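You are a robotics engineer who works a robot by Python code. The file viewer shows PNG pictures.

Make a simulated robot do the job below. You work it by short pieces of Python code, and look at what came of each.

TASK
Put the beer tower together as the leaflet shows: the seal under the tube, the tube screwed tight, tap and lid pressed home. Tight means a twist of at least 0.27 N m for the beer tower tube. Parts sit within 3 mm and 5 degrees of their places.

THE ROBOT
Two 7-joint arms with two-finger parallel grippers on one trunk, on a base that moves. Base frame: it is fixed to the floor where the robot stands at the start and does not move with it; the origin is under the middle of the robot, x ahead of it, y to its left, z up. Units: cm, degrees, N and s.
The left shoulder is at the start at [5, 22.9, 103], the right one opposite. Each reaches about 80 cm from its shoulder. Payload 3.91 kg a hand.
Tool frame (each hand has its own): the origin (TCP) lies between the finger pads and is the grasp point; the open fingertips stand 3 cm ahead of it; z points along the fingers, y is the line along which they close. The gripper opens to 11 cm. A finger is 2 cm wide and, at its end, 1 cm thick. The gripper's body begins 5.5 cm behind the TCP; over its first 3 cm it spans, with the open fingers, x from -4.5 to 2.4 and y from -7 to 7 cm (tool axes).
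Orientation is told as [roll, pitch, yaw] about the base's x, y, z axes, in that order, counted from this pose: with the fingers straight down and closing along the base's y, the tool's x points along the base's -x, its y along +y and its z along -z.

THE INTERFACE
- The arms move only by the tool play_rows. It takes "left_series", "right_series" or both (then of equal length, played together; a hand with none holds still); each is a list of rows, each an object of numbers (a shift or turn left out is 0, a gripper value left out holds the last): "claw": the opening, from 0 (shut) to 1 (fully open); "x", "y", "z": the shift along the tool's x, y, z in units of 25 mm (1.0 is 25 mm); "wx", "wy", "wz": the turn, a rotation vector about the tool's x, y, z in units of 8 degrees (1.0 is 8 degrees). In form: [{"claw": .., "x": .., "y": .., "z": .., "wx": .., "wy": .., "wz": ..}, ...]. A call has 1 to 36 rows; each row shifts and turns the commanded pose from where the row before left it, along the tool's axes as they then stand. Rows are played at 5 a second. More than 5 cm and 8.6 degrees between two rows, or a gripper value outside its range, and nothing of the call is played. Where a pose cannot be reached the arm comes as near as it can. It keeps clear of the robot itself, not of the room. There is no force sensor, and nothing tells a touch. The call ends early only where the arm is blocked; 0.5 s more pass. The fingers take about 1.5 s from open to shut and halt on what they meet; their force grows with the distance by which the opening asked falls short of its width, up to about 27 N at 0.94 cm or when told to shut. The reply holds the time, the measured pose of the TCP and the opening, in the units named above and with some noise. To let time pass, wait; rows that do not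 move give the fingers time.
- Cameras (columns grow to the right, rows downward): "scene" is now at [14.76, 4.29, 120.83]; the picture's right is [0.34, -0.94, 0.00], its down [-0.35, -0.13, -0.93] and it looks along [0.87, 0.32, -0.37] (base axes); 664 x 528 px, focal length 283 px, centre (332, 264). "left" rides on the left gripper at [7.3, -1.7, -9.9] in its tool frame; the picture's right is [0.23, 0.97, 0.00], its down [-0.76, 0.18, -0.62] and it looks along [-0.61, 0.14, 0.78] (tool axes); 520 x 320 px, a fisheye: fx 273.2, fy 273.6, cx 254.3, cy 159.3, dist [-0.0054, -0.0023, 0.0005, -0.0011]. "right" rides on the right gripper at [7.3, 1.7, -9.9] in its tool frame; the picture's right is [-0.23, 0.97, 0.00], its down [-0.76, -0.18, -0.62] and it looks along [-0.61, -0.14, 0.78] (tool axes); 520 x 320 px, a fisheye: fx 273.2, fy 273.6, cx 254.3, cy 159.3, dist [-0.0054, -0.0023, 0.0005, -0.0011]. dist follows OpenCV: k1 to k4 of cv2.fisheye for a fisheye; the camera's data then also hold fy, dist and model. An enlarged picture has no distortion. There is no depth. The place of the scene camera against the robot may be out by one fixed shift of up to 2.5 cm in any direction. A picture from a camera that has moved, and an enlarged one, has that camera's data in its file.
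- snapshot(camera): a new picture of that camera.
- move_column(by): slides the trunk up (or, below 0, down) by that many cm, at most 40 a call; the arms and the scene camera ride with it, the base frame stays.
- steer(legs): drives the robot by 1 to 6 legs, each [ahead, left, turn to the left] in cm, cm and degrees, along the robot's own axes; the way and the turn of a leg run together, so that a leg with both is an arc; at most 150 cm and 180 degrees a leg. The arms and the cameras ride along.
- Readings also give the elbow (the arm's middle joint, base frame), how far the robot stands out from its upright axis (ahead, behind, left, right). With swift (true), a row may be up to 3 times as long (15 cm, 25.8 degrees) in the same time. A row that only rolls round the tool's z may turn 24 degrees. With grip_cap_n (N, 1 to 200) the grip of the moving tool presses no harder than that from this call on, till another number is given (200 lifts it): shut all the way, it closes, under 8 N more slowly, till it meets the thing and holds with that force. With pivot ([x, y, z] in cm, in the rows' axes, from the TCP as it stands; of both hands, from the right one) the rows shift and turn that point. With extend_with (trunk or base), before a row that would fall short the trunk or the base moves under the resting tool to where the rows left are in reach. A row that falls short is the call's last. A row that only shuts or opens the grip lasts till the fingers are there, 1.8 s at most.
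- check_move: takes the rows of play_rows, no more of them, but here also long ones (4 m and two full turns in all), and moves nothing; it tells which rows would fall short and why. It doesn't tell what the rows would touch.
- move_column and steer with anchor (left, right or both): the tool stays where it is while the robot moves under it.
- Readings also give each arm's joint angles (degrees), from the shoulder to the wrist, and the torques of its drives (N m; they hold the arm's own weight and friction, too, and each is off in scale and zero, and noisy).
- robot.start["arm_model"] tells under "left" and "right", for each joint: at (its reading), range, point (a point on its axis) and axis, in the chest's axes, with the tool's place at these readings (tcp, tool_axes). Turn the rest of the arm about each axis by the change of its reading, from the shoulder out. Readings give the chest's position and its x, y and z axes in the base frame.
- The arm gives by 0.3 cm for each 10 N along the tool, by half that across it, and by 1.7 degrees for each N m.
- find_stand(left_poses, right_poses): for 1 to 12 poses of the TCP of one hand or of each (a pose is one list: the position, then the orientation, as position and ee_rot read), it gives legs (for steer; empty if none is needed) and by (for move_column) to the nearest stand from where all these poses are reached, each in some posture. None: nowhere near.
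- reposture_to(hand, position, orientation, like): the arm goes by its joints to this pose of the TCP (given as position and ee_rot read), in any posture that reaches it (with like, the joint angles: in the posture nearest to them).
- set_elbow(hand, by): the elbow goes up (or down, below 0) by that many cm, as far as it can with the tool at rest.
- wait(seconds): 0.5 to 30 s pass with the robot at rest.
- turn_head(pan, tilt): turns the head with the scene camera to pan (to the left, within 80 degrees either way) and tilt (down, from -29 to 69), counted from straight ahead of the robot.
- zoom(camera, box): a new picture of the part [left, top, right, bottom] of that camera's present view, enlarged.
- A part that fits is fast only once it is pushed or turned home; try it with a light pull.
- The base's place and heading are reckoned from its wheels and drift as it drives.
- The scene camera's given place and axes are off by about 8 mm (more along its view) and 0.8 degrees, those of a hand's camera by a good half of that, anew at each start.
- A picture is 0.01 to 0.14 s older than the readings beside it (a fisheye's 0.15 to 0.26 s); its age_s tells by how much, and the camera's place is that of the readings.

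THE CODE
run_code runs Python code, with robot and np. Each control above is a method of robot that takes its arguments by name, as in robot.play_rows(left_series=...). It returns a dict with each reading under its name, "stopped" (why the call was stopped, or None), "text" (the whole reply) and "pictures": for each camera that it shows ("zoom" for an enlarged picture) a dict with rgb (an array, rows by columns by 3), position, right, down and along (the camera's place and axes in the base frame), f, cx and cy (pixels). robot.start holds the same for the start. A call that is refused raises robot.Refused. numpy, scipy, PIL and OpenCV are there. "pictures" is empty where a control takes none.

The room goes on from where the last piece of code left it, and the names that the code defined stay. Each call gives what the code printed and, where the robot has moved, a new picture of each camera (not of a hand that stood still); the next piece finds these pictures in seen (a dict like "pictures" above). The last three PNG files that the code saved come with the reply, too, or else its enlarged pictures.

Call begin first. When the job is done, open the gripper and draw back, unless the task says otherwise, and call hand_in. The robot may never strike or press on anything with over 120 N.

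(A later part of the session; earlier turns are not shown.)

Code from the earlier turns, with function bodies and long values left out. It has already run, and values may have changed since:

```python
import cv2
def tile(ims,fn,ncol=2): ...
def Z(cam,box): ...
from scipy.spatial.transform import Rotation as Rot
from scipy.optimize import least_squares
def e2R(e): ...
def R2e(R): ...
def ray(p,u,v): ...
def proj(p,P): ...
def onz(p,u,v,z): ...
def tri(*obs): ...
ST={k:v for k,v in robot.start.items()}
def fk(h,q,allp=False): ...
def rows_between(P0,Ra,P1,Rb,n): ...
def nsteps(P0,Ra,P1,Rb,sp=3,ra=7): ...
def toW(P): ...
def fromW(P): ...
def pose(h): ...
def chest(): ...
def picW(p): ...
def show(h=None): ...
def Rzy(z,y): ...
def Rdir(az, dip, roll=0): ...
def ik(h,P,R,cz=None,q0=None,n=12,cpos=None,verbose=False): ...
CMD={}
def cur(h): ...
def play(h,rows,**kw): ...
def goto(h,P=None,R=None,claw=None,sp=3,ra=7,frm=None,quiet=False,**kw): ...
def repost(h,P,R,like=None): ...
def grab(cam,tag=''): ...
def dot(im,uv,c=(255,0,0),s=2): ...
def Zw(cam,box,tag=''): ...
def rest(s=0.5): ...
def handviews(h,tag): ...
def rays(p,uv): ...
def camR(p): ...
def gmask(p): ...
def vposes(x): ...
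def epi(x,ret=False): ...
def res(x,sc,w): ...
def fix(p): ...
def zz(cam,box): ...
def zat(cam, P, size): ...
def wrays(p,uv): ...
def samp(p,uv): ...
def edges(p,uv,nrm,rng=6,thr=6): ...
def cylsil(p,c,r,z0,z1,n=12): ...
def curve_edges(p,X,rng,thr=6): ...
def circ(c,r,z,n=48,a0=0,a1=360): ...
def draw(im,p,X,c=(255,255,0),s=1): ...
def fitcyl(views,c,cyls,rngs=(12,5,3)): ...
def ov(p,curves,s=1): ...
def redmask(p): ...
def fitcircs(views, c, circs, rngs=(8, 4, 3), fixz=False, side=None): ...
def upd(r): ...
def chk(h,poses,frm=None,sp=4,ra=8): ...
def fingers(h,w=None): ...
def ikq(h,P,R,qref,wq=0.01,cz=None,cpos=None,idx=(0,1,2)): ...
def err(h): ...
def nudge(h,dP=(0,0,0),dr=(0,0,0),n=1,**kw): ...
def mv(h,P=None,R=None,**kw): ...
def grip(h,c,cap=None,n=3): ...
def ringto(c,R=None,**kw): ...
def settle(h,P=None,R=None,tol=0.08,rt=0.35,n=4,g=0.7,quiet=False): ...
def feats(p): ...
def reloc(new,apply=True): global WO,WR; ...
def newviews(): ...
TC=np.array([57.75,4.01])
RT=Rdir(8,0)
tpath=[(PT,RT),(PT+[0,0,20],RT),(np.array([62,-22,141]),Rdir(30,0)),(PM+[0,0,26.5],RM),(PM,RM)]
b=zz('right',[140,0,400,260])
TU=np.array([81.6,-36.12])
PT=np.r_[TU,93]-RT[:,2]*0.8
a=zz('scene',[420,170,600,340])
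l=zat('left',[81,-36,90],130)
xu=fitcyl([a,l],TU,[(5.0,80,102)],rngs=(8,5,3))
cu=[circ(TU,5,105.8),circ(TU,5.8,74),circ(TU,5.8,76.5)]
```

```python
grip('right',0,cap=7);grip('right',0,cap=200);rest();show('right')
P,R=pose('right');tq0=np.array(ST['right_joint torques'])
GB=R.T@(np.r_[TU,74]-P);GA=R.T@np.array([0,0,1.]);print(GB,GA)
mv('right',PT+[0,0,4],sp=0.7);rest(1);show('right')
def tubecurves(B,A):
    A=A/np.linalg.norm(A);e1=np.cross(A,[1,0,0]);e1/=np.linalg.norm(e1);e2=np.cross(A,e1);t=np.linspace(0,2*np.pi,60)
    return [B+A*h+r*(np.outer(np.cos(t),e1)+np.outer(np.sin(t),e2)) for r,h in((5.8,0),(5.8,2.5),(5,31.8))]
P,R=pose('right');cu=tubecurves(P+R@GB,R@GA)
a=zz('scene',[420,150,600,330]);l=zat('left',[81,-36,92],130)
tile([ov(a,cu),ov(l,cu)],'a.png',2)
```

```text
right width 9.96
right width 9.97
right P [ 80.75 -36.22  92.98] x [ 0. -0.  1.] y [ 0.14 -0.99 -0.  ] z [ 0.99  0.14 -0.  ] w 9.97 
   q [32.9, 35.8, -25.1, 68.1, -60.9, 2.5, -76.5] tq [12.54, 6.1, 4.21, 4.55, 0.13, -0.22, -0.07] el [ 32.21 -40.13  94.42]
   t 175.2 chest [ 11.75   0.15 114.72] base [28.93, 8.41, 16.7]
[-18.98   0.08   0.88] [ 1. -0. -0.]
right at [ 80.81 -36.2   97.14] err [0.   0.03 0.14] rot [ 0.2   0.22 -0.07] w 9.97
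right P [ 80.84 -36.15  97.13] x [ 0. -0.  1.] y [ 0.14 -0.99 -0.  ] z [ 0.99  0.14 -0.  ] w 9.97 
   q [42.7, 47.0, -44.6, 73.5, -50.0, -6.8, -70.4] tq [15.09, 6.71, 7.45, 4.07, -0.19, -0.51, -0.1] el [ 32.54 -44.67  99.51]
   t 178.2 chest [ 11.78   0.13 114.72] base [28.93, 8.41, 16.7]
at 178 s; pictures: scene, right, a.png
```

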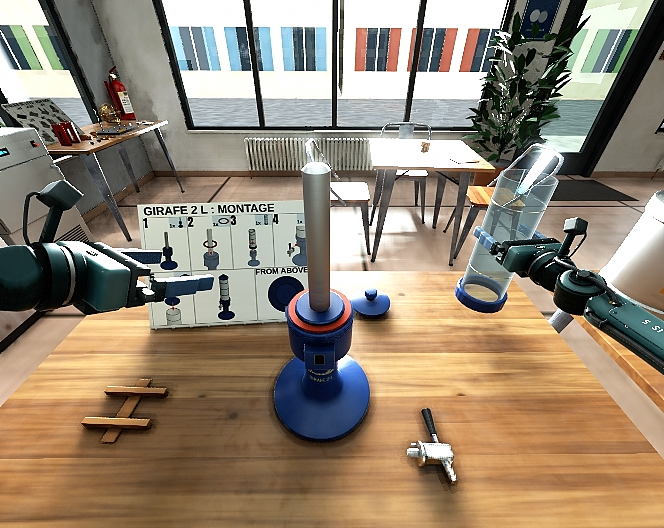

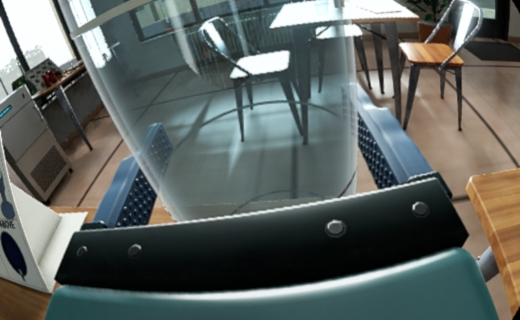

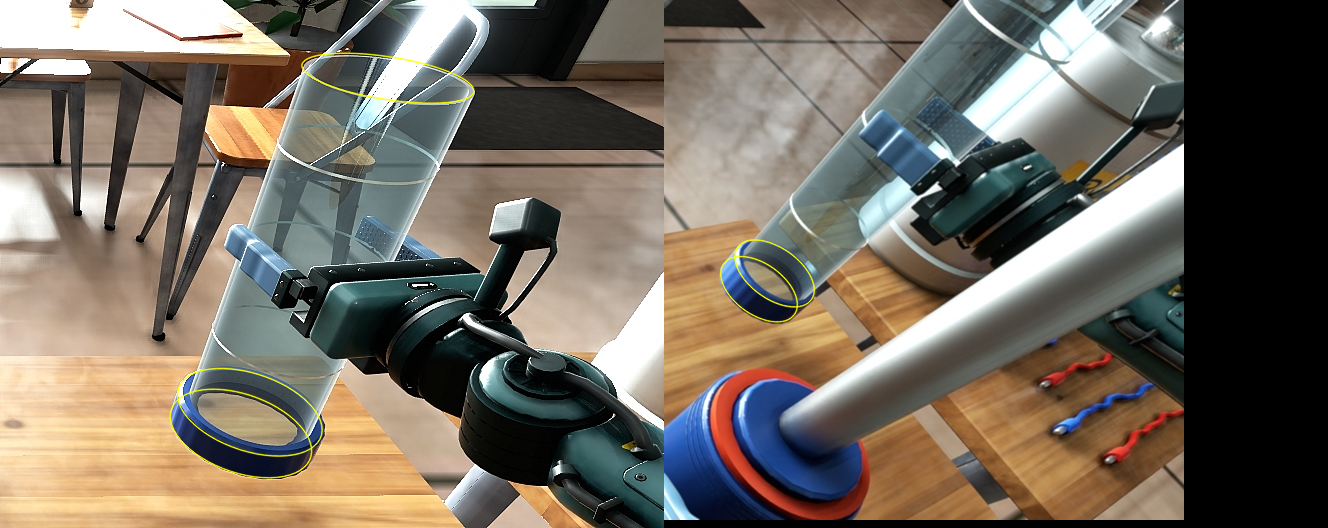

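```python
def tubeto(B,az,**kw):
    R=Rdir(az,0)@TUC
    return mv('right',np.array(B,float)-R@GB,R,**kw)
TUC=np.eye(3)
mv('left',[55,22,98],Rdir(-70,0),sp=2,ra=5)
tubeto([78,-35,100],12,sp=2,ra=4)
tubeto([64,-20,121.5],35,sp=2,ra=4)
show('right')
upd(robot.turn_head(pan=3,tilt=15))
tubeto([*TC,121.5],60,sp=1.5,ra=3);settle('right');show()
P,R=pose('right');cu=tubecurves(P+R@GB,R@GA)
a=zat('scene',[*TC,124],220)
tile([ov(a,cu)],'a.png',1)
```

```text
NOTE: left hand out of reach, approached as far as the arm can: row 3 (row 3: joint 7 at its end (1 is at the shoulder); short by 0.8 cm and 5.0 degrees)
left at [ 57.56  25.17 102.84] err [2.56 3.17 4.84] rot [18.85 15.19 31.46] w 10.99
right at [ 77.02 -34.91 118.99] err [-0.11  0.19  0.01] rot [ 0.19 -0.06 -0.57] w 9.97
right at [ 63.18 -20.32 140.42] err [-0.06  0.12 -0.06] rot [-0.11 -0.28  0.03] w 9.97
right P [ 63.18 -20.32 140.42] x [-0.  0.  1.] y [ 0.57 -0.82  0.  ] z [0.82 0.57 0.  ] w 9.97 
   q [147.9, 60.4, -113.8, 103.7, 101.1, -21.7, -159.4] tq [10.6, -5.79, 7.43, -3.8, -0.09, 1.52, -0.14] el [ 26.04 -48.86 129.02]
   t 185.7 chest [ 11.86   0.06 115.  ] base [28.93, 8.41, 16.7]
right at [ 57.6    3.51 140.63] err [0.36 0.22 0.15] rot [ 0.27  0.13 -0.37] w 9.97
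right settled 1 [ 57.28   3.24 140.44] err [ 0.03 -0.06 -0.04] rot [0.22 0.2  0.13] w 9.97
left P [ 57.54  25.17 102.84] x [ 0.33 -0.23  0.91] y [-0.61 -0.79  0.02] z [ 0.71 -0.57 -0.41] w 10.99 
   q [29.1, 87.0, -37.4, 128.1, 77.4, -19.1, -172.7] tq [5.78, 8.46, 5.9, 0.71, -0.01, 0.99, 0.0] el [ 19.9   54.01 113.43]
right P [ 57.28   3.24 140.44] x [ 0. -0.  1.] y [ 0.87 -0.5  -0.  ] z [0.5  0.87 0.  ] w 9.97 
   q [140.4, 35.4, -104.1, 102.6, 101.7, -8.9, -148.9] tq [11.36, -0.39, 6.54, -5.55, -0.08, 1.37, -0.1] el [ 33.72 -39.03 134.82]
   t 192.9 chest [ 11.83   0.09 115.03] base [28.93, 8.41, 16.7]
at 193 s; pictures: scene, right, left, a.png
```

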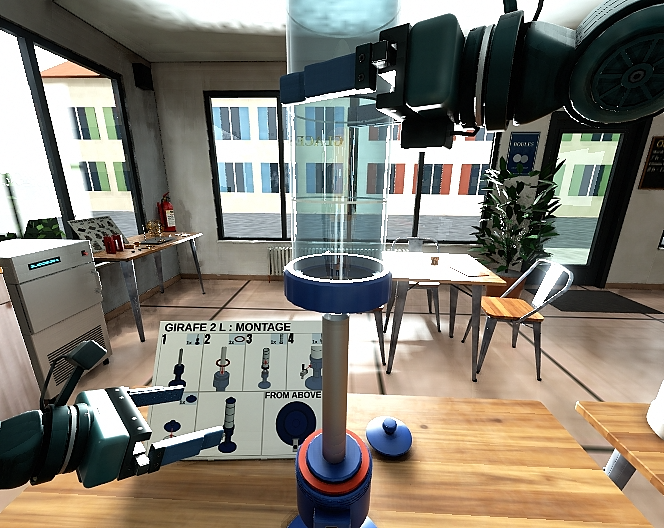

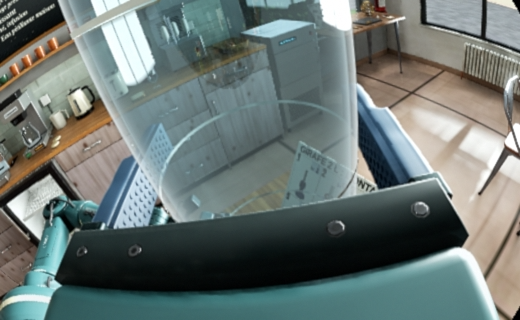

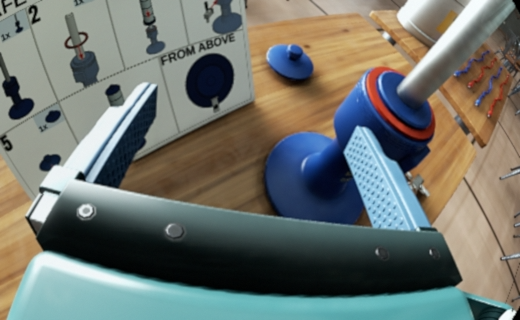

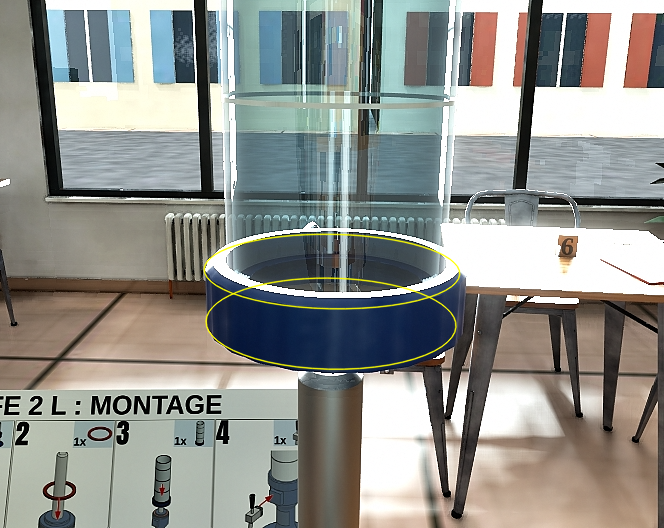

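```python
CMD['left']=pose('left')
mv('left',[54,38,103],Rdir(-20,30),sp=2,ra=5);show('left')
Pt=np.array([54,36,98.]);Rt=Rdir(-45,10)
q=ikq('left',Pt,Rt,[0,55,-20,115,-90,25,0])
try: repost('left',Pt,Rt,like=q)
except robot.Refused as e: print(e)
RL=Rdir(-65,0);PL=np.r_[TC,83.5]-RL[:,2]*1.2
chk('left',[(np.array([51,19,99.]),RL),(PL-RL[:,2]*14,RL),(PL,RL)])
```

```text
left at [ 54.13  38.18 103.22] err [0.13 0.18 0.22] rot [-0.08 -0.08 -0.06] w 10.99
left P [ 54.13  38.18 103.22] x [ 0.47 -0.17  0.87] y [-0.34 -0.94  0.  ] z [ 0.81 -0.3  -0.5 ] w 10.99 
   q [26.5, 115.1, -47.1, 128.3, 72.5, -2.6, -154.2] tq [3.95, 9.32, 5.08, -0.86, -0.07, 0.75, -0.02] el [ 13.07  51.62 126.35]
   t 194.8 chest [ 11.84   0.17 115.14] base [28.93, 8.41, 16.7]
  ik err 0.02 [-22.  48.  28. 111. -60.  52. -65.] elbow [11. 47. 96.]
left P [54.08 36.01 97.99] x [ 0.12 -0.12  0.98] y [-0.71 -0.71  0.  ] z [ 0.7  -0.7  -0.17] w 10.99 
   q [-31.7, 59.3, 27.1, 110.5, -44.0, 41.3, -75.9] tq [3.26, 10.18, 5.99, 2.44, 0.75, -0.13, 0.02] el [ 10.58  50.24 101.18]
   t 197.9 chest [ 11.84   0.16 115.17] base [28.93, 8.41, 16.7]
every row is in reach
at 198 s; pictures: scene, right, left
```

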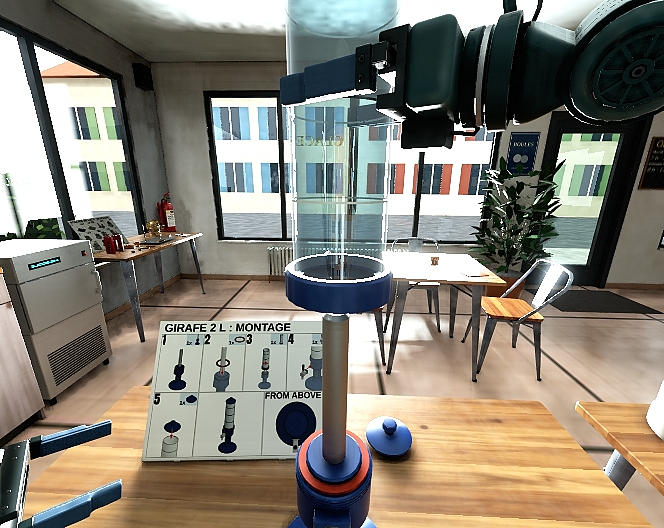

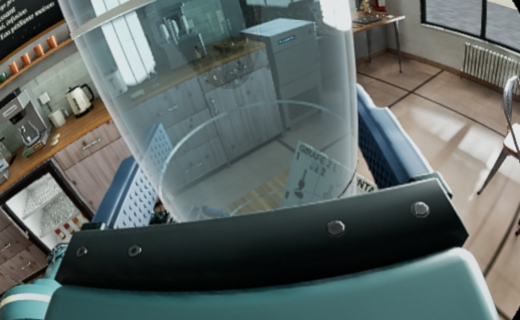

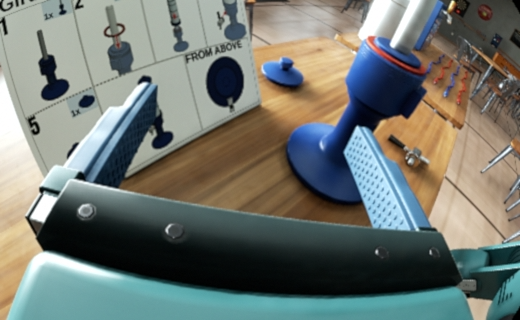

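```python
RO=Rdir(-78,-5);mv('left',[55,19,100],RO,sp=2,ra=4)
upd(robot.turn_head(pan=3,tilt=35))
R=Rdir(60,0);chk('right',[(np.r_[TC,100]-R@GB,R),(np.r_[TC,96]-R@GB,R)]+[(np.r_[TC,96]-Rdir(a,0)@GB,Rdir(a,0)) for a in(40,20,0,-20)])
tubeto([*TC,112],60,sp=1.2);show('right')
tubeto([*TC,100.2],60,sp=1.2);settle('right');show()
P,R=pose('right');cu=tubecurves(P+R@GB,R@GA)+[circ(TC,5.2,96.6),circ(TC,4.8,97.1)]
a=zat('scene',[*TC,100],110);l=zat('left',[*TC,100],170)
tile([ov(a,cu),ov(l,cu)],'a.png',2)
```

```text
left at [ 55.01  18.85 100.07] err [ 0.01 -0.15  0.07] rot [-0.29 -0.07 -0.07] w 10.99
every row is in reach
right at [ 57.15   3.43 130.96] err [-0.1   0.14 -0.02] rot [-0.17  0.1   0.03] w 9.97
right P [ 57.15   3.43 130.96] x [0. 0. 1.] y [ 0.87 -0.5  -0.  ] z [ 0.5   0.87 -0.  ] w 9.97 
   q [157.8, 24.0, -138.9, 115.0, 121.7, 24.6, -159.0] tq [10.69, 1.47, 4.58, -6.29, 0.24, 1.41, -0.05] el [ 29.06 -34.46 141.26]
   t 203.6 chest [ 11.86   0.17 115.17] base [28.93, 8.41, 16.7]
NOTE: right hand out of reach, approached as far as the arm can: row 9 (row 9: joint 3, 7 at its end (1 is at the shoulder); short by 0.7 cm and 0.0 degrees)
right at [ 57.34   3.41 120.98] err [0.1  0.12 1.8 ] rot [-0.23  0.19  0.53] w 9.97
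settle: too far [0.07 0.17 1.81] [-0.16  0.12  0.63]
right settled 0 [ 57.31   3.46 120.99] err [0.07 0.17 1.81] rot [-0.16  0.12  0.63] w 9.97
left P [ 55.02  18.88 100.07] x [-0.02  0.09  1.  ] y [-0.98 -0.21  0.  ] z [ 0.21 -0.97  0.09] w 10.99 
   q [9.4, 47.6, -11.8, 104.0, -40.6, 58.6, -81.6] tq [7.3, 7.32, 4.79, 3.8, 0.91, -0.12, -0.02] el [22.55 45.6  94.63]
right P [ 57.31   3.46 120.99] x [0. 0. 1.] y [ 0.87 -0.49 -0.  ] z [ 0.49  0.87 -0.  ] w 9.97 
   q [149.3, 18.1, -146.3, 121.4, 128.3, 41.7, -173.0] tq [11.51, 1.4, 4.23, -5.18, 0.21, 1.58, -0.11] el [ 33.33 -31.61 139.57]
   t 206.5 chest [ 11.84   0.16 115.17] base [28.93, 8.41, 16.7]
at 206 s; pictures: scene, right, left, a.png
```

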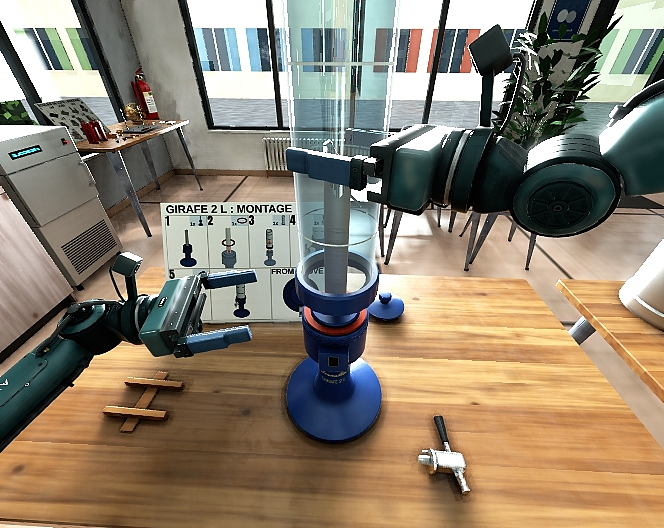

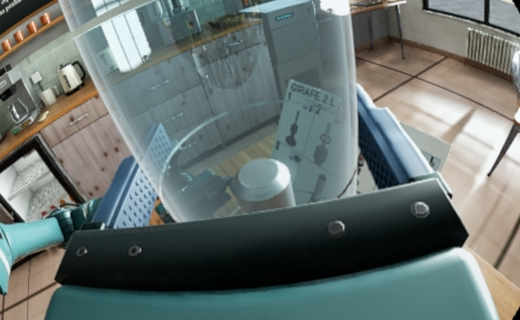

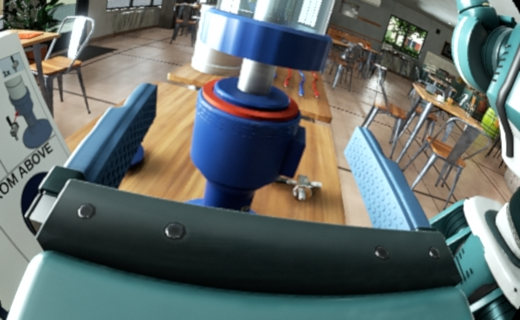

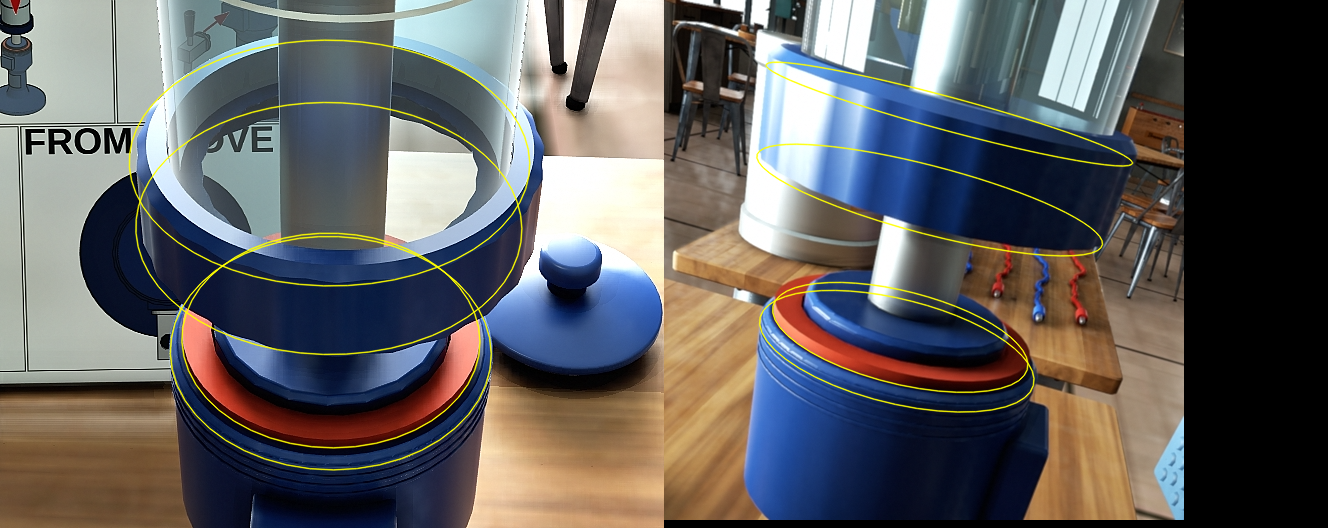

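```python
CMD['right']=pose('right')
tubeto([*TC,122],60,sp=1.2);show('right')
tubeto([TC[0]+2,TC[1]-16,124],50,sp=2,ra=3);show('right')
for i in range(3):
    r=upd(robot.set_elbow(hand='right',by=-9));print(*err('right'));show('right')
```

```text
right at [ 57.29   3.17 141.17] err [ 0.04 -0.12  0.19] rot [0.18 0.24 0.13] w 9.97
right P [ 57.29   3.17 141.17] x [ 0. -0.  1.] y [ 0.87 -0.5  -0.01] z [0.5  0.87 0.  ] w 9.97 
   q [138.7, 35.7, -101.2, 101.5, 104.3, -11.3, -152.4] tq [11.01, -0.59, 6.85, -5.5, -0.01, 1.33, -0.12] el [ 34.54 -39.24 134.39]
   t 210.5 chest [ 11.84   0.15 115.02] base [28.93, 8.41, 16.7]
right at [ 59.02 -12.65 142.99] err [-0.11 -0.04  0.01] rot [ 0.4   0.31 -0.17] w 9.97
right P [ 59.02 -12.65 142.99] x [ 0.01 -0.01  1.  ] y [ 0.76 -0.65 -0.01] z [0.65 0.76 0.  ] w 9.97 
   q [131.6, 56.0, -88.4, 102.4, 112.9, -28.9, -170.3] tq [11.28, -3.87, 6.84, -4.02, -0.16, 1.57, -0.05] el [ 30.68 -47.51 127.68]
   t 212.7 chest [ 11.85   0.15 115.05] base [28.93, 8.41, 16.7]
[-0.12 -0.05  0.02] [ 0.4   0.3  -0.07]
right P [ 59.01 -12.66 143.  ] x [ 0.01 -0.01  1.  ] y [ 0.77 -0.64 -0.01] z [0.64 0.77 0.  ] w 9.97 
   q [96.5, 44.6, -39.7, 102.2, 87.5, -54.2, -163.6] tq [12.75, -0.27, 5.55, -1.5, -0.26, 1.62, -0.13] el [ 39.14 -43.63 118.79]
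   t 214.4 chest [ 11.76   0.14 114.92] base [28.93, 8.41, 16.7]
NOTE: right hand out of reach, approached as far as the arm can: row 1
[-0.07 -0.06  0.01] [ 0.23  0.2  -0.07]
right P [ 59.06 -12.67 142.99] x [ 0. -0.  1.] y [ 0.77 -0.64 -0.01] z [0.64 0.77 0.  ] w 9.97 
   q [83.4, 18.3, -7.9, 102.0, 66.6, -83.0, -170.6] tq [14.54, 0.6, 2.32, 0.27, -0.12, 1.68, -0.08] el [ 45.99 -32.42 113.7 ]
   t 215.9 chest [ 11.82   0.12 114.77] base [28.93, 8.41, 16.7]
NOTE: right hand out of reach, approached as far as the arm can: row 1
[-0.11 -0.03  0.03] [ 0.32  0.24 -0.17]
right P [ 59.01 -12.64 143.01] x [ 0.   -0.01  1.  ] y [ 0.76 -0.65 -0.01] z [0.65 0.76 0.  ] w 9.97 
   q [83.5, 18.4, -7.9, 102.0, 66.7, -82.9, -170.6] tq [14.41, 0.58, 2.51, 0.46, -0.18, 1.63, -0.09] el [ 45.99 -32.42 113.7 ]
   t 216.3 chest [ 11.81   0.12 114.77] base [28.93, 8.41, 16.7]
at 216 s; pictures: scene, right
```

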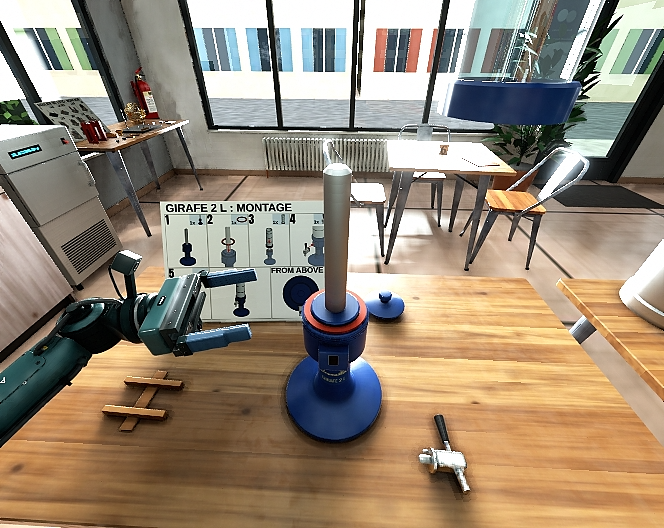

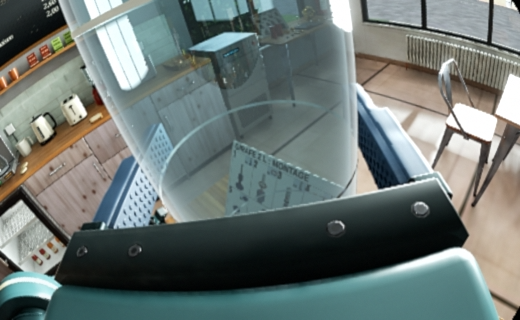

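```python
R=Rdir(60,0);chk('right',[(np.r_[TC,122]-R@GB,R),(np.r_[TC,110]-R@GB,R),(np.r_[TC,96]-R@GB,R)]+[(np.r_[TC,96]-Rdir(a,0)@GB,Rdir(a,0)) for a in(40,20,0,-20)])
r=tubeto([*TC,122],60,sp=1.5,ra=3);show('right')
if not r['extra']:
    r=tubeto([*TC,112],60,sp=1.2);show('right')
if not r['extra']:
    r=tubeto([*TC,100],60,sp=1.2);settle('right');show('right')
```

```text
every row is in reach
right at [ 57.34   3.08 140.93] err [ 0.1  -0.21 -0.05] rot [ 0.04  0.2  -0.37] w 9.97
right P [ 57.34   3.08 140.93] x [ 0. -0.  1.] y [ 0.86 -0.51 -0.  ] z [ 0.51  0.86 -0.  ] w 9.97 
   q [82.7, 2.8, -20.2, 101.7, 57.5, -74.6, -165.8] tq [14.53, -0.19, 3.96, 0.55, -0.27, 1.51, -0.13] el [ 47.71 -23.82 112.8 ]
   t 219.0 chest [ 11.8    0.12 114.8 ] base [28.93, 8.41, 16.7]
right at [ 57.16   3.23 130.99] err [-0.08 -0.06  0.01] rot [ 0.1   0.28 -0.37] w 9.97
right P [ 57.16   3.23 130.99] x [ 0. -0.  1.] y [ 0.86 -0.51 -0.01] z [ 0.51  0.86 -0.  ] w 9.97 
   q [69.1, 13.5, -29.7, 114.9, 56.4, -62.5, -162.1] tq [14.37, -0.67, 5.16, 0.69, -0.34, 1.45, -0.13] el [ 45.65 -29.42 105.67]
   t 221.1 chest [ 11.87   0.17 114.9 ] base [28.93, 8.41, 16.7]
right at [ 57.17   3.2  119.05] err [-0.07 -0.09  0.07] rot [ 0.03  0.3  -0.47] w 9.97
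right settled 4 [ 57.21   3.3  118.78] err [-0.03  0.01 -0.2 ] rot [-0.02 -0.2   0.03] w 9.97
right P [ 57.21   3.3  118.78] x [-0.  0.  1.] y [ 0.87 -0.5   0.  ] z [0.5  0.87 0.  ] w 9.97 
   q [59.8, 30.6, -48.3, 122.6, 47.9, -38.0, -154.7] tq [12.92, -0.29, 6.96, 1.84, -0.42, 1.45, -0.1] el [ 40.89 -37.63 102.51]
   t 229.3 chest [ 11.82   0.14 114.97] base [28.93, 8.41, 16.7]
at 229 s; pictures: scene, right
```

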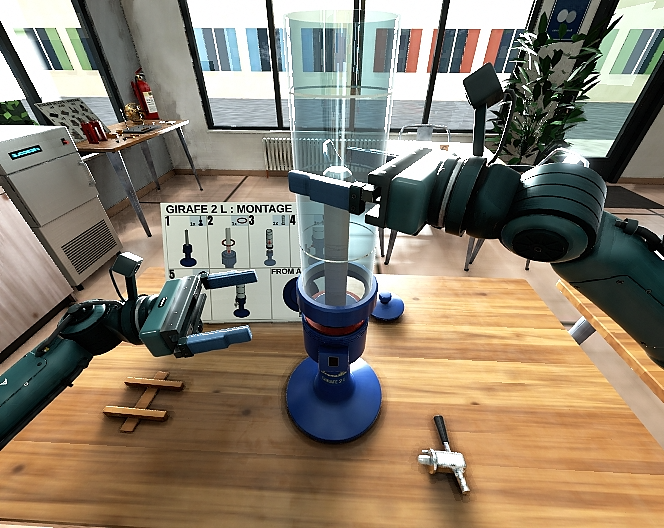

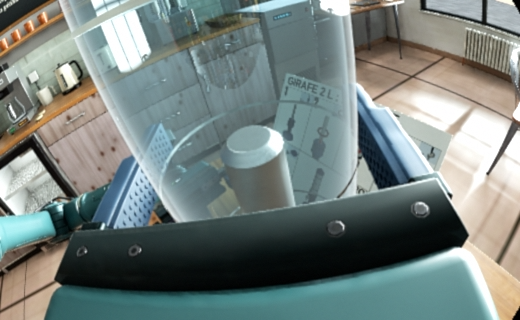

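```python
def fitaxis(views,x0,segs,z0,rngs=(8,4,3),tilt=True,fixr=False):
    # x: cx,cy at height z0, slopes sx,sy ; segs: (r,za,zb)
    x=np.r_[x0[:2],(x0[2:4] if len(x0)>=4 else (0,0)),[s[0] for s in segs]].astype(float);xi=x.copy();E=[]
    for rng in rngs:
        O=[];D=[];K=[];E=[]
        for p in views:
            ee=[]
            for k,(r,za,zb) in enumerate(segs):
                for X in cylsil(p,x[:2],x[4+k],za,zb,n=16):
                    X=X.copy();X[:,:2]+=np.outer(X[:,2]-z0,x[2:4])
                    e=curve_edges(p,X,rng)
                    if len(e): D+=list(wrays(p,e));O+=[p['position']]*len(e);K+=[k]*len(e);ee+=list(e)
            E.append(np.array(ee))
        O,D,K=map(np.array,(O,D,K))
        def f(x):
            a=np.array([x[2],x[3],1]);n=np.cross(D,a);n/=np.linalg.norm(n,axis=1)[:,None]
            return np.r_[np.abs(np.sum((O-[x[0],x[1],z0])*n,1))-x[4+K],(x[2:4]-xi[2:4])*(0.1 if tilt else 1000),(x[4:]-xi[4:])*(100 if fixr else 0.01)]
        x=least_squares(f,x,loss='cauchy',f_scale=.04).x
    print('axis',x[:2],'lean deg',np.degrees(x[2:4]),'r',x[4:],'n',len(K),'med',np.median(np.abs(f(x))).round(3));return x,E
def dots(im,e):
    for u,v in e: cv2.circle(im,(int((u-.5)*16),int((v-.5)*16)),24,(255,0,255),-1,cv2.LINE_AA,4)
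    return im
def pv(cam,P,size):
    p=zat(cam,P,size);p['mask']=gmask(p);return p
a=pv('scene',[*TC,99],110);l=pv('left',[*TC,99],170);a2=pv('scene',[*TC,116],330)
xh,Eh=fitaxis([a,l],TC,[(5.2,91,95)],95,tilt=False)
xc,Ec=fitaxis([a,l],TC,[(5.92,100.3,102)],100,tilt=False,rngs=(12,6,3))
xg,Eg=fitaxis([a,l,a2],xc[:2],[(5.0,103.5,131)],100)
tile([dots(dots(dots(a['rgb'].copy(),Eh[0]),Ec[0]),Eg[0]),dots(dots(dots(l['rgb'].copy(),Eh[1]),Ec[1]),Eg[1]),dots(a2['rgb'].copy(),Eg[2])],'a.png',2)
P,R=pose('right');print(P+R@GB,R@GA)
```

```text
axis [57.71  4.  ] lean deg [-0. -0.] r [5.17] n 47 med 0.008
axis [57.94  3.83] lean deg [0. 0.] r [5.94] n 59 med 0.02
axis [57.85  3.81] lean deg [-0.91  0.08] r [4.94] n 35 med 0.017
[57.78  4.01 99.8 ] [-0.01  0.    1.  ]
at 229 s; pictures: a.png
```

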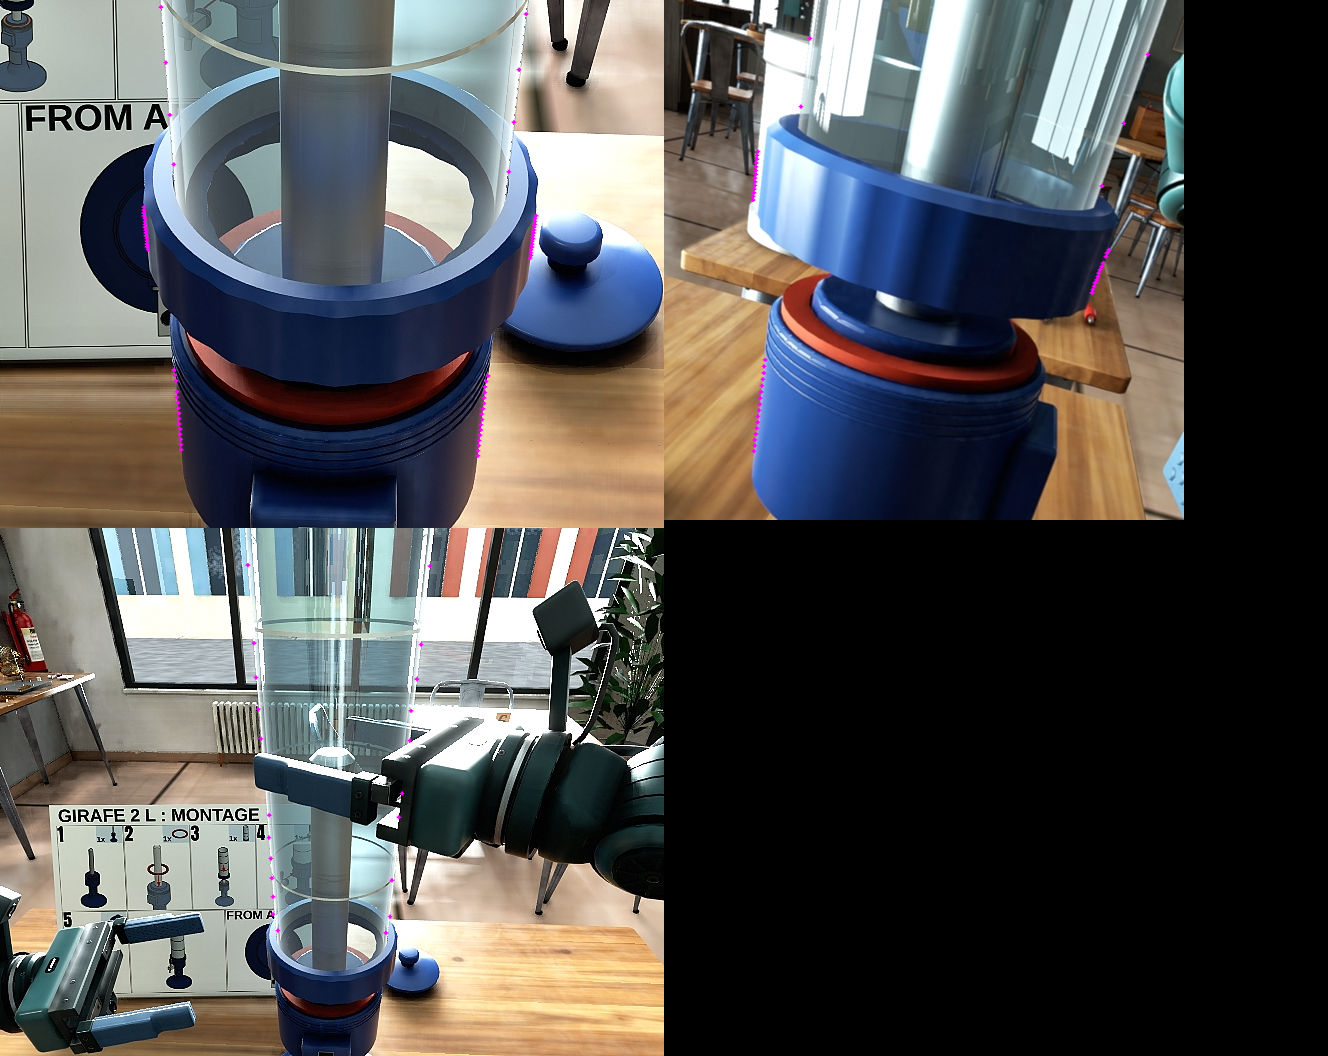

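```python
P,R=pose('right')
Bt=np.array([57.83,3.83,99.8]);At=np.array([np.radians(-0.7),np.radians(0.1),1]);At/=np.linalg.norm(At)
GB=R.T@(Bt-P);GA=R.T@At
def align(a,b):
    v=np.cross(a,b);s=np.linalg.norm(v);return Rot.from_rotvec(v/max(s,1e-12)*np.arctan2(s,a@b)).as_matrix()
TUC=align(GA,np.array([1.,0,0]));print(GB,GA)
TC=np.array([57.72,4.0])
tubeto([*TC,97.6],60,sp=0.5);settle('right',tol=0.07,n=4,g=0.5)
a=pv('scene',[*TC,98],100);l=pv('left',[*TC,98],150)
xh,Eh=fitaxis([a,l],TC,[(5.2,91,95)],95,tilt=False)
xc,Ec=fitaxis([a,l],TC,[(5.9,98,99.8)],98,tilt=False,rngs=(6,4,3))
tile([dots(dots(a['rgb'].copy(),Eh[0]),Ec[0]),dots(dots(l['rgb'].copy(),Eh[1]),Ec[1])],'a.png',2)
P,R=pose('right');print(P+R@GB,R@GA);show('right')
```

```text
[-18.98   0.21   0.74] [ 1.   -0.01 -0.  ]
right at [ 57.24   3.34 116.47] err [-0.09 -0.09 -0.12] rot [-0.16 -0.21  0.13] w 9.97
right settled 4 [ 57.29   3.47 116.61] err [-0.04  0.04  0.02] rot [-0.17 -0.11 -0.07] w 9.97
axis [57.71  4.  ] lean deg [-0. -0.] r [5.16] n 47 med 0.007
axis [57.71  3.95] lean deg [-0. -0.] r [5.89] n 63 med 0.012
[57.72  3.98 97.62] [-0.  0.  1.]
right P [ 57.29   3.47 116.61] x [0.01 0.   1.  ] y [ 0.87 -0.5  -0.01] z [ 0.5   0.87 -0.  ] w 9.97 
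   q [57.8, 31.7, -50.5, 122.8, 45.4, -35.3, -153.9] tq [12.61, -0.7, 7.01, 2.14, -0.4, 1.44, -0.1] el [ 40.5  -37.79 101.74]
   t 236.3 chest [ 11.84   0.29 115.1 ] base [28.93, 8.41, 16.7]
at 236 s; pictures: scene, right, a.png
```

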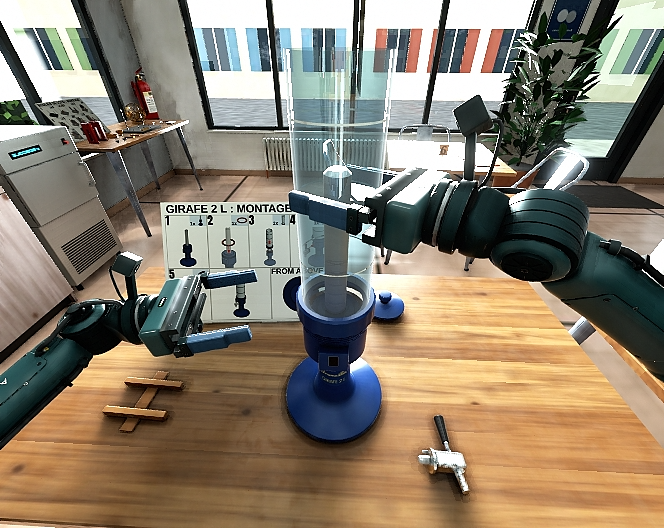

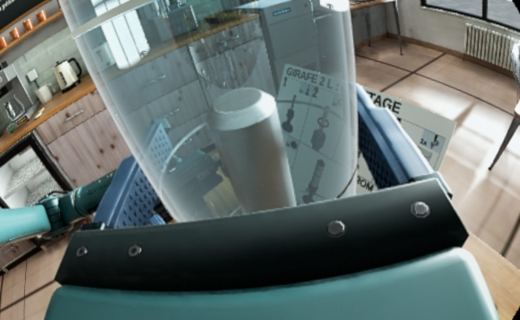

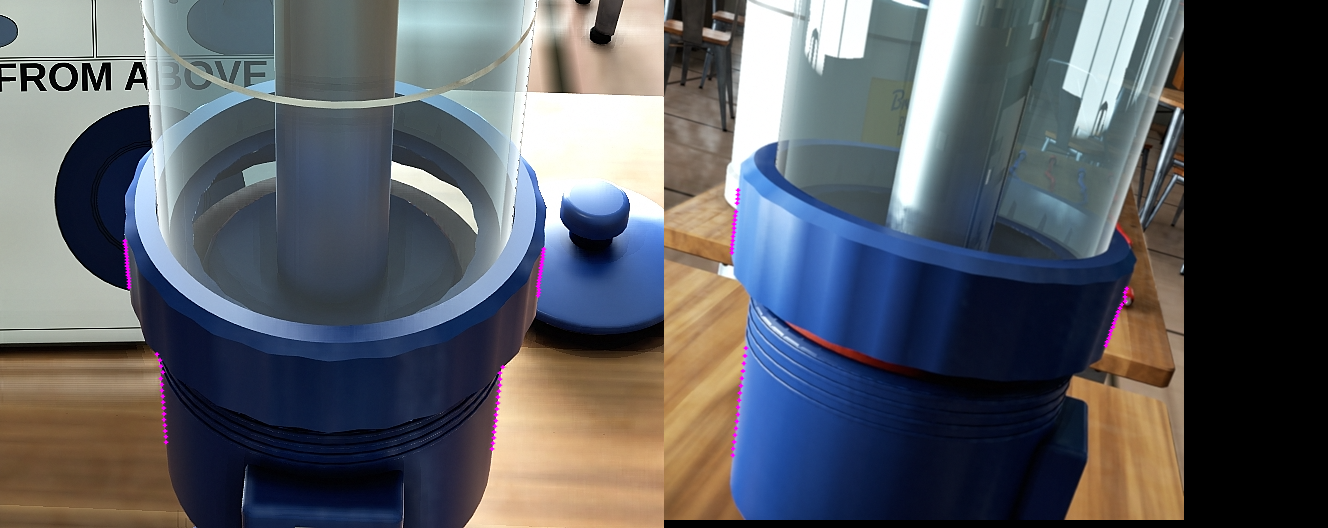

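```python
def tubeB():
    P,R=pose('right');return P+R@GB,R@GA
for zb in np.arange(97.3,94.9,-0.3):
    tubeto([*TC,zb],60,quiet=True);rest()
    B,A_=tubeB();e,ar=err('right');tq=ST['right_joint torques']
    print('cmd %.1f'%zb,B,'rot',ar,'tq',tq)
    if B[2]-zb>0.22 or tq[5]<0.55: break
a=pv('scene',[*TC,98],100);l=pv('left',[*TC,98],150)
tile([a['rgb'],l['rgb']],'a.png',2)
```

```text
cmd 97.3 [57.78  3.86 97.46] rot [-0.15 -0.21  0.03] tq [13.15, -0.2, 7.0, 2.11, -0.39, 1.45, -0.1]
cmd 97.0 [57.81  3.94 97.08] rot [-0.13 -0.31  0.13] tq [13.04, -0.36, 7.04, 2.29, -0.41, 1.45, -0.1]
cmd 96.7 [57.68  3.93 96.76] rot [-0.15 -0.21  0.13] tq [12.57, -0.29, 7.05, 2.3, -0.39, 1.44, -0.1]
cmd 96.4 [57.75  3.89 96.41] rot [-0.29 -0.16  0.23] tq [13.32, -0.72, 8.12, 2.53, -0.5, 1.79, -0.07]
cmd 96.1 [57.75  3.9  96.41] rot [-0.28 -0.15  0.03] tq [10.19, 0.2, 4.5, 1.78, 0.05, 0.72, 0.0]
at 241 s; pictures: scene, right, a.png
```

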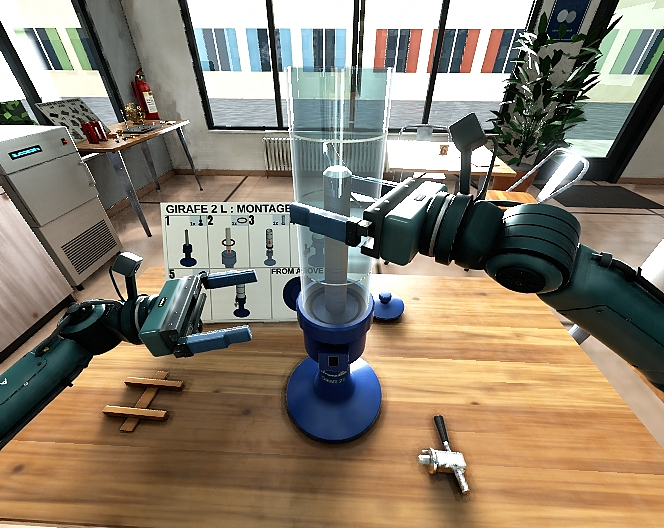

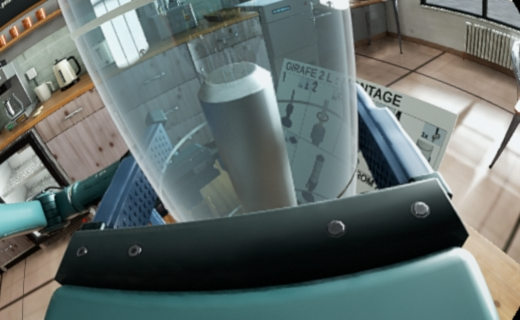

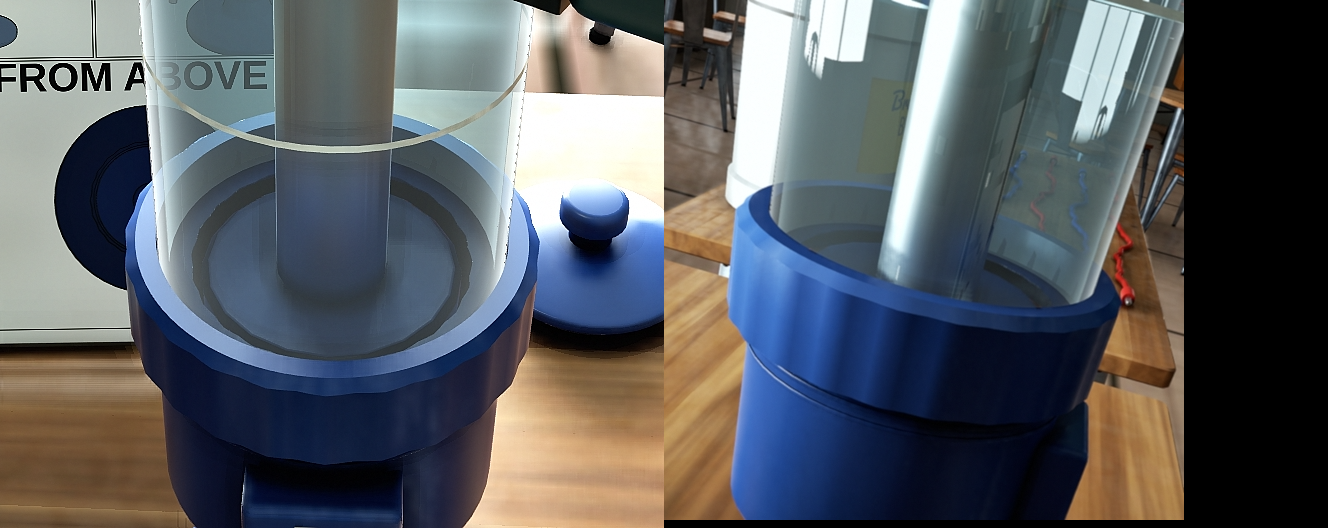

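```python
tubeto([*TC,96.25],60,quiet=True)
RL=Rdir(-68,0);PL=np.r_[TC,83.6]-RL[:,2]*1.2
mv('left',PL-RL[:,2]*14+[0,0,6],RL,sp=1.5,ra=3)
mv('left',PL-RL[:,2]*10,RL,sp=1.2);settle('left',n=2);show()
a=pv('scene',[*TC,83],150);l=zz('left',[130,0,390,260])
prof=[circ(TC,2.98,81),circ(TC,2.98,86.5),circ(TC,9.3,74.8),circ(TC,5.2,89.5)]
tile([ov(a,prof+fingers('left')),ov(l,prof+fingers('left'))],'a.png',2)
```

```text
left at [52.04 17.98 89.69] err [ 0.01 -0.11  0.09] rot [ 0.05 -0.08 -0.07] w 10.99
left at [53.61 14.27 83.65] err [ 0.08 -0.11  0.05] rot [ 0.01 -0.1  -0.07] w 10.99
left settled 1 [53.52 14.4  83.57] err [-0.    0.02 -0.03] rot [ 0.09 -0.03 -0.07] w 10.99
left P [53.52 14.4  83.57] x [-0. -0.  1.] y [-0.93 -0.37 -0.  ] z [ 0.37 -0.93 -0.  ] w 10.99 
   q [-1.8, 35.3, -18.3, 95.3, -50.5, 50.1, -100.3] tq [5.67, 5.04, 3.56, 4.94, 0.83, 0.22, 0.01] el [18.08 40.02 89.17]
right P [ 57.31   3.42 115.4 ] x [0.01 0.   1.  ] y [ 0.87 -0.5  -0.  ] z [ 0.5   0.87 -0.01] w 9.97 
   q [56.2, 32.1, -51.2, 122.9, 43.9, -34.0, -154.1] tq [10.65, 0.28, 4.79, 1.72, 0.13, 0.84, 0.01] el [ 39.87 -37.89 101.39]
   t 247.6 chest [ 11.82   0.28 115.1 ] base [28.93, 8.41, 16.7]
at 248 s; pictures: scene, right, left, a.png
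```

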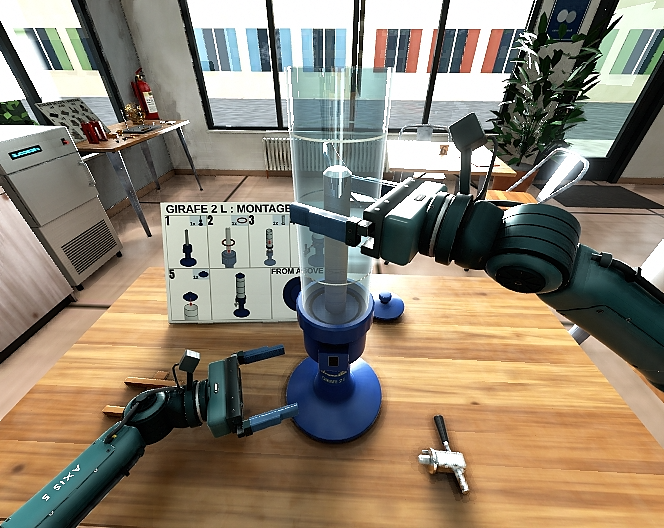

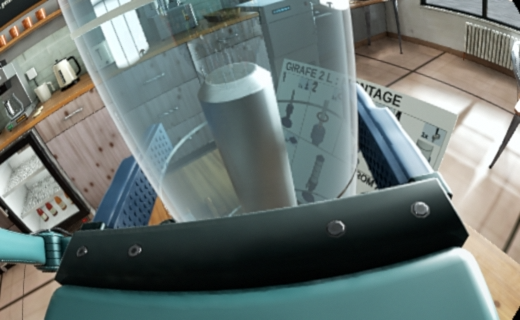

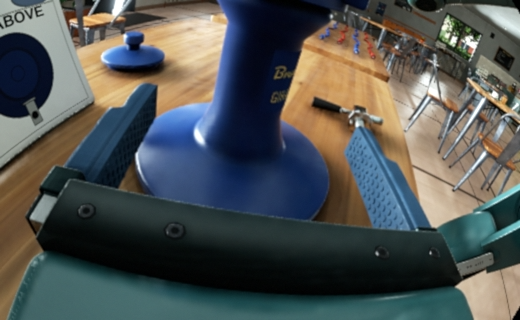

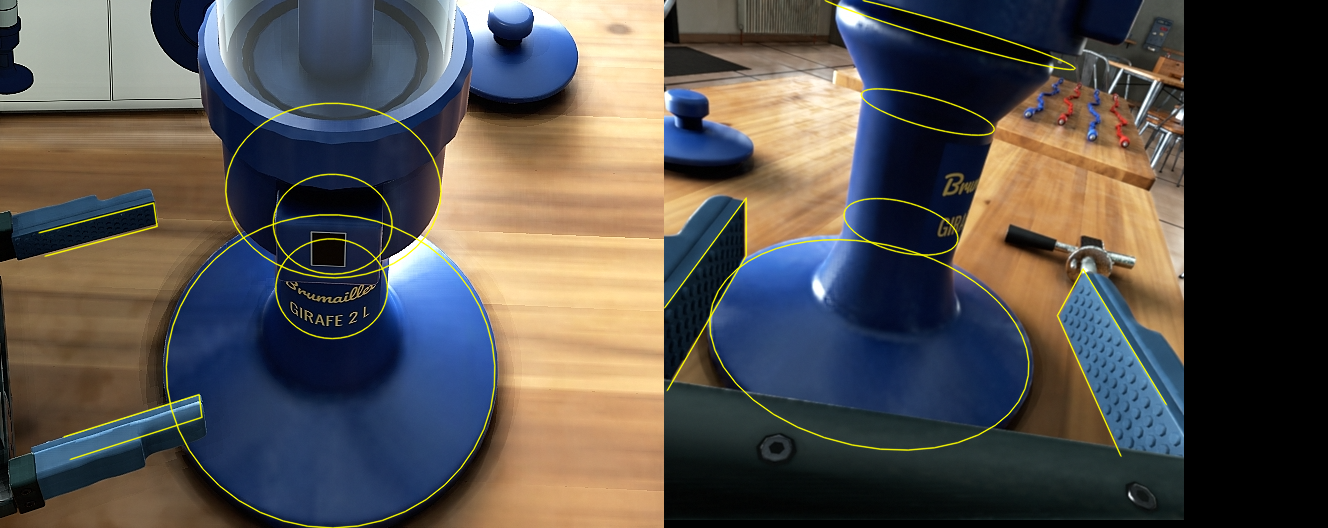

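```python
mv('left',PL,sp=1.0);settle('left',n=3,g=0.5)
tqL0=np.array(ST['left_joint torques'])
grip('left',0,cap=6);grip('left',0,cap=200);rest();show();print(*err('left'))
a=pv('scene',[*TC,88],170)
tile([ov(a,prof+fingers('left'))],'a.png',1)
chk('right',[(np.r_[TC,96.25]-Rdir(a_,0)@TUC@GB,Rdir(a_,0)@TUC) for a_ in(40,20,0,-20,-30)])
```

```text
left at [57.3   5.25 83.55] err [ 0.03  0.14 -0.05] rot [ 0.09 -0.03 -0.07] w 10.99
left settled 2 [57.21  5.13 83.57] err [-0.06  0.02 -0.03] rot [ 0.09 -0.04 -0.27] w 10.99
left width 5.91
left width 5.91
left P [57.28  5.16 83.64] x [-0. -0.  1.] y [-0.93 -0.38 -0.  ] z [ 0.38 -0.93 -0.  ] w 5.91 
   q [9.1, 25.6, -29.4, 90.6, -59.3, 41.2, -95.4] tq [7.36, 2.28, 2.98, 5.52, 0.74, 0.19, 0.01] el [23.34 35.4  87.21]
right P [ 57.31   3.42 115.4 ] x [0. 0. 1.] y [ 0.87 -0.5  -0.  ] z [ 0.5   0.87 -0.  ] w 9.97 
   q [56.1, 32.1, -51.2, 122.9, 43.9, -33.9, -154.1] tq [10.24, -0.01, 4.92, 1.72, -0.11, 0.78, 0.06] el [ 39.87 -37.89 101.39]
   t 259.9 chest [ 11.82   0.28 115.1 ] base [28.93, 8.41, 16.7]
[0.01 0.04 0.04] [ 0.09 -0.04  0.03]
every row is in reach
at 260 s; pictures: scene, right, left, a.png
```

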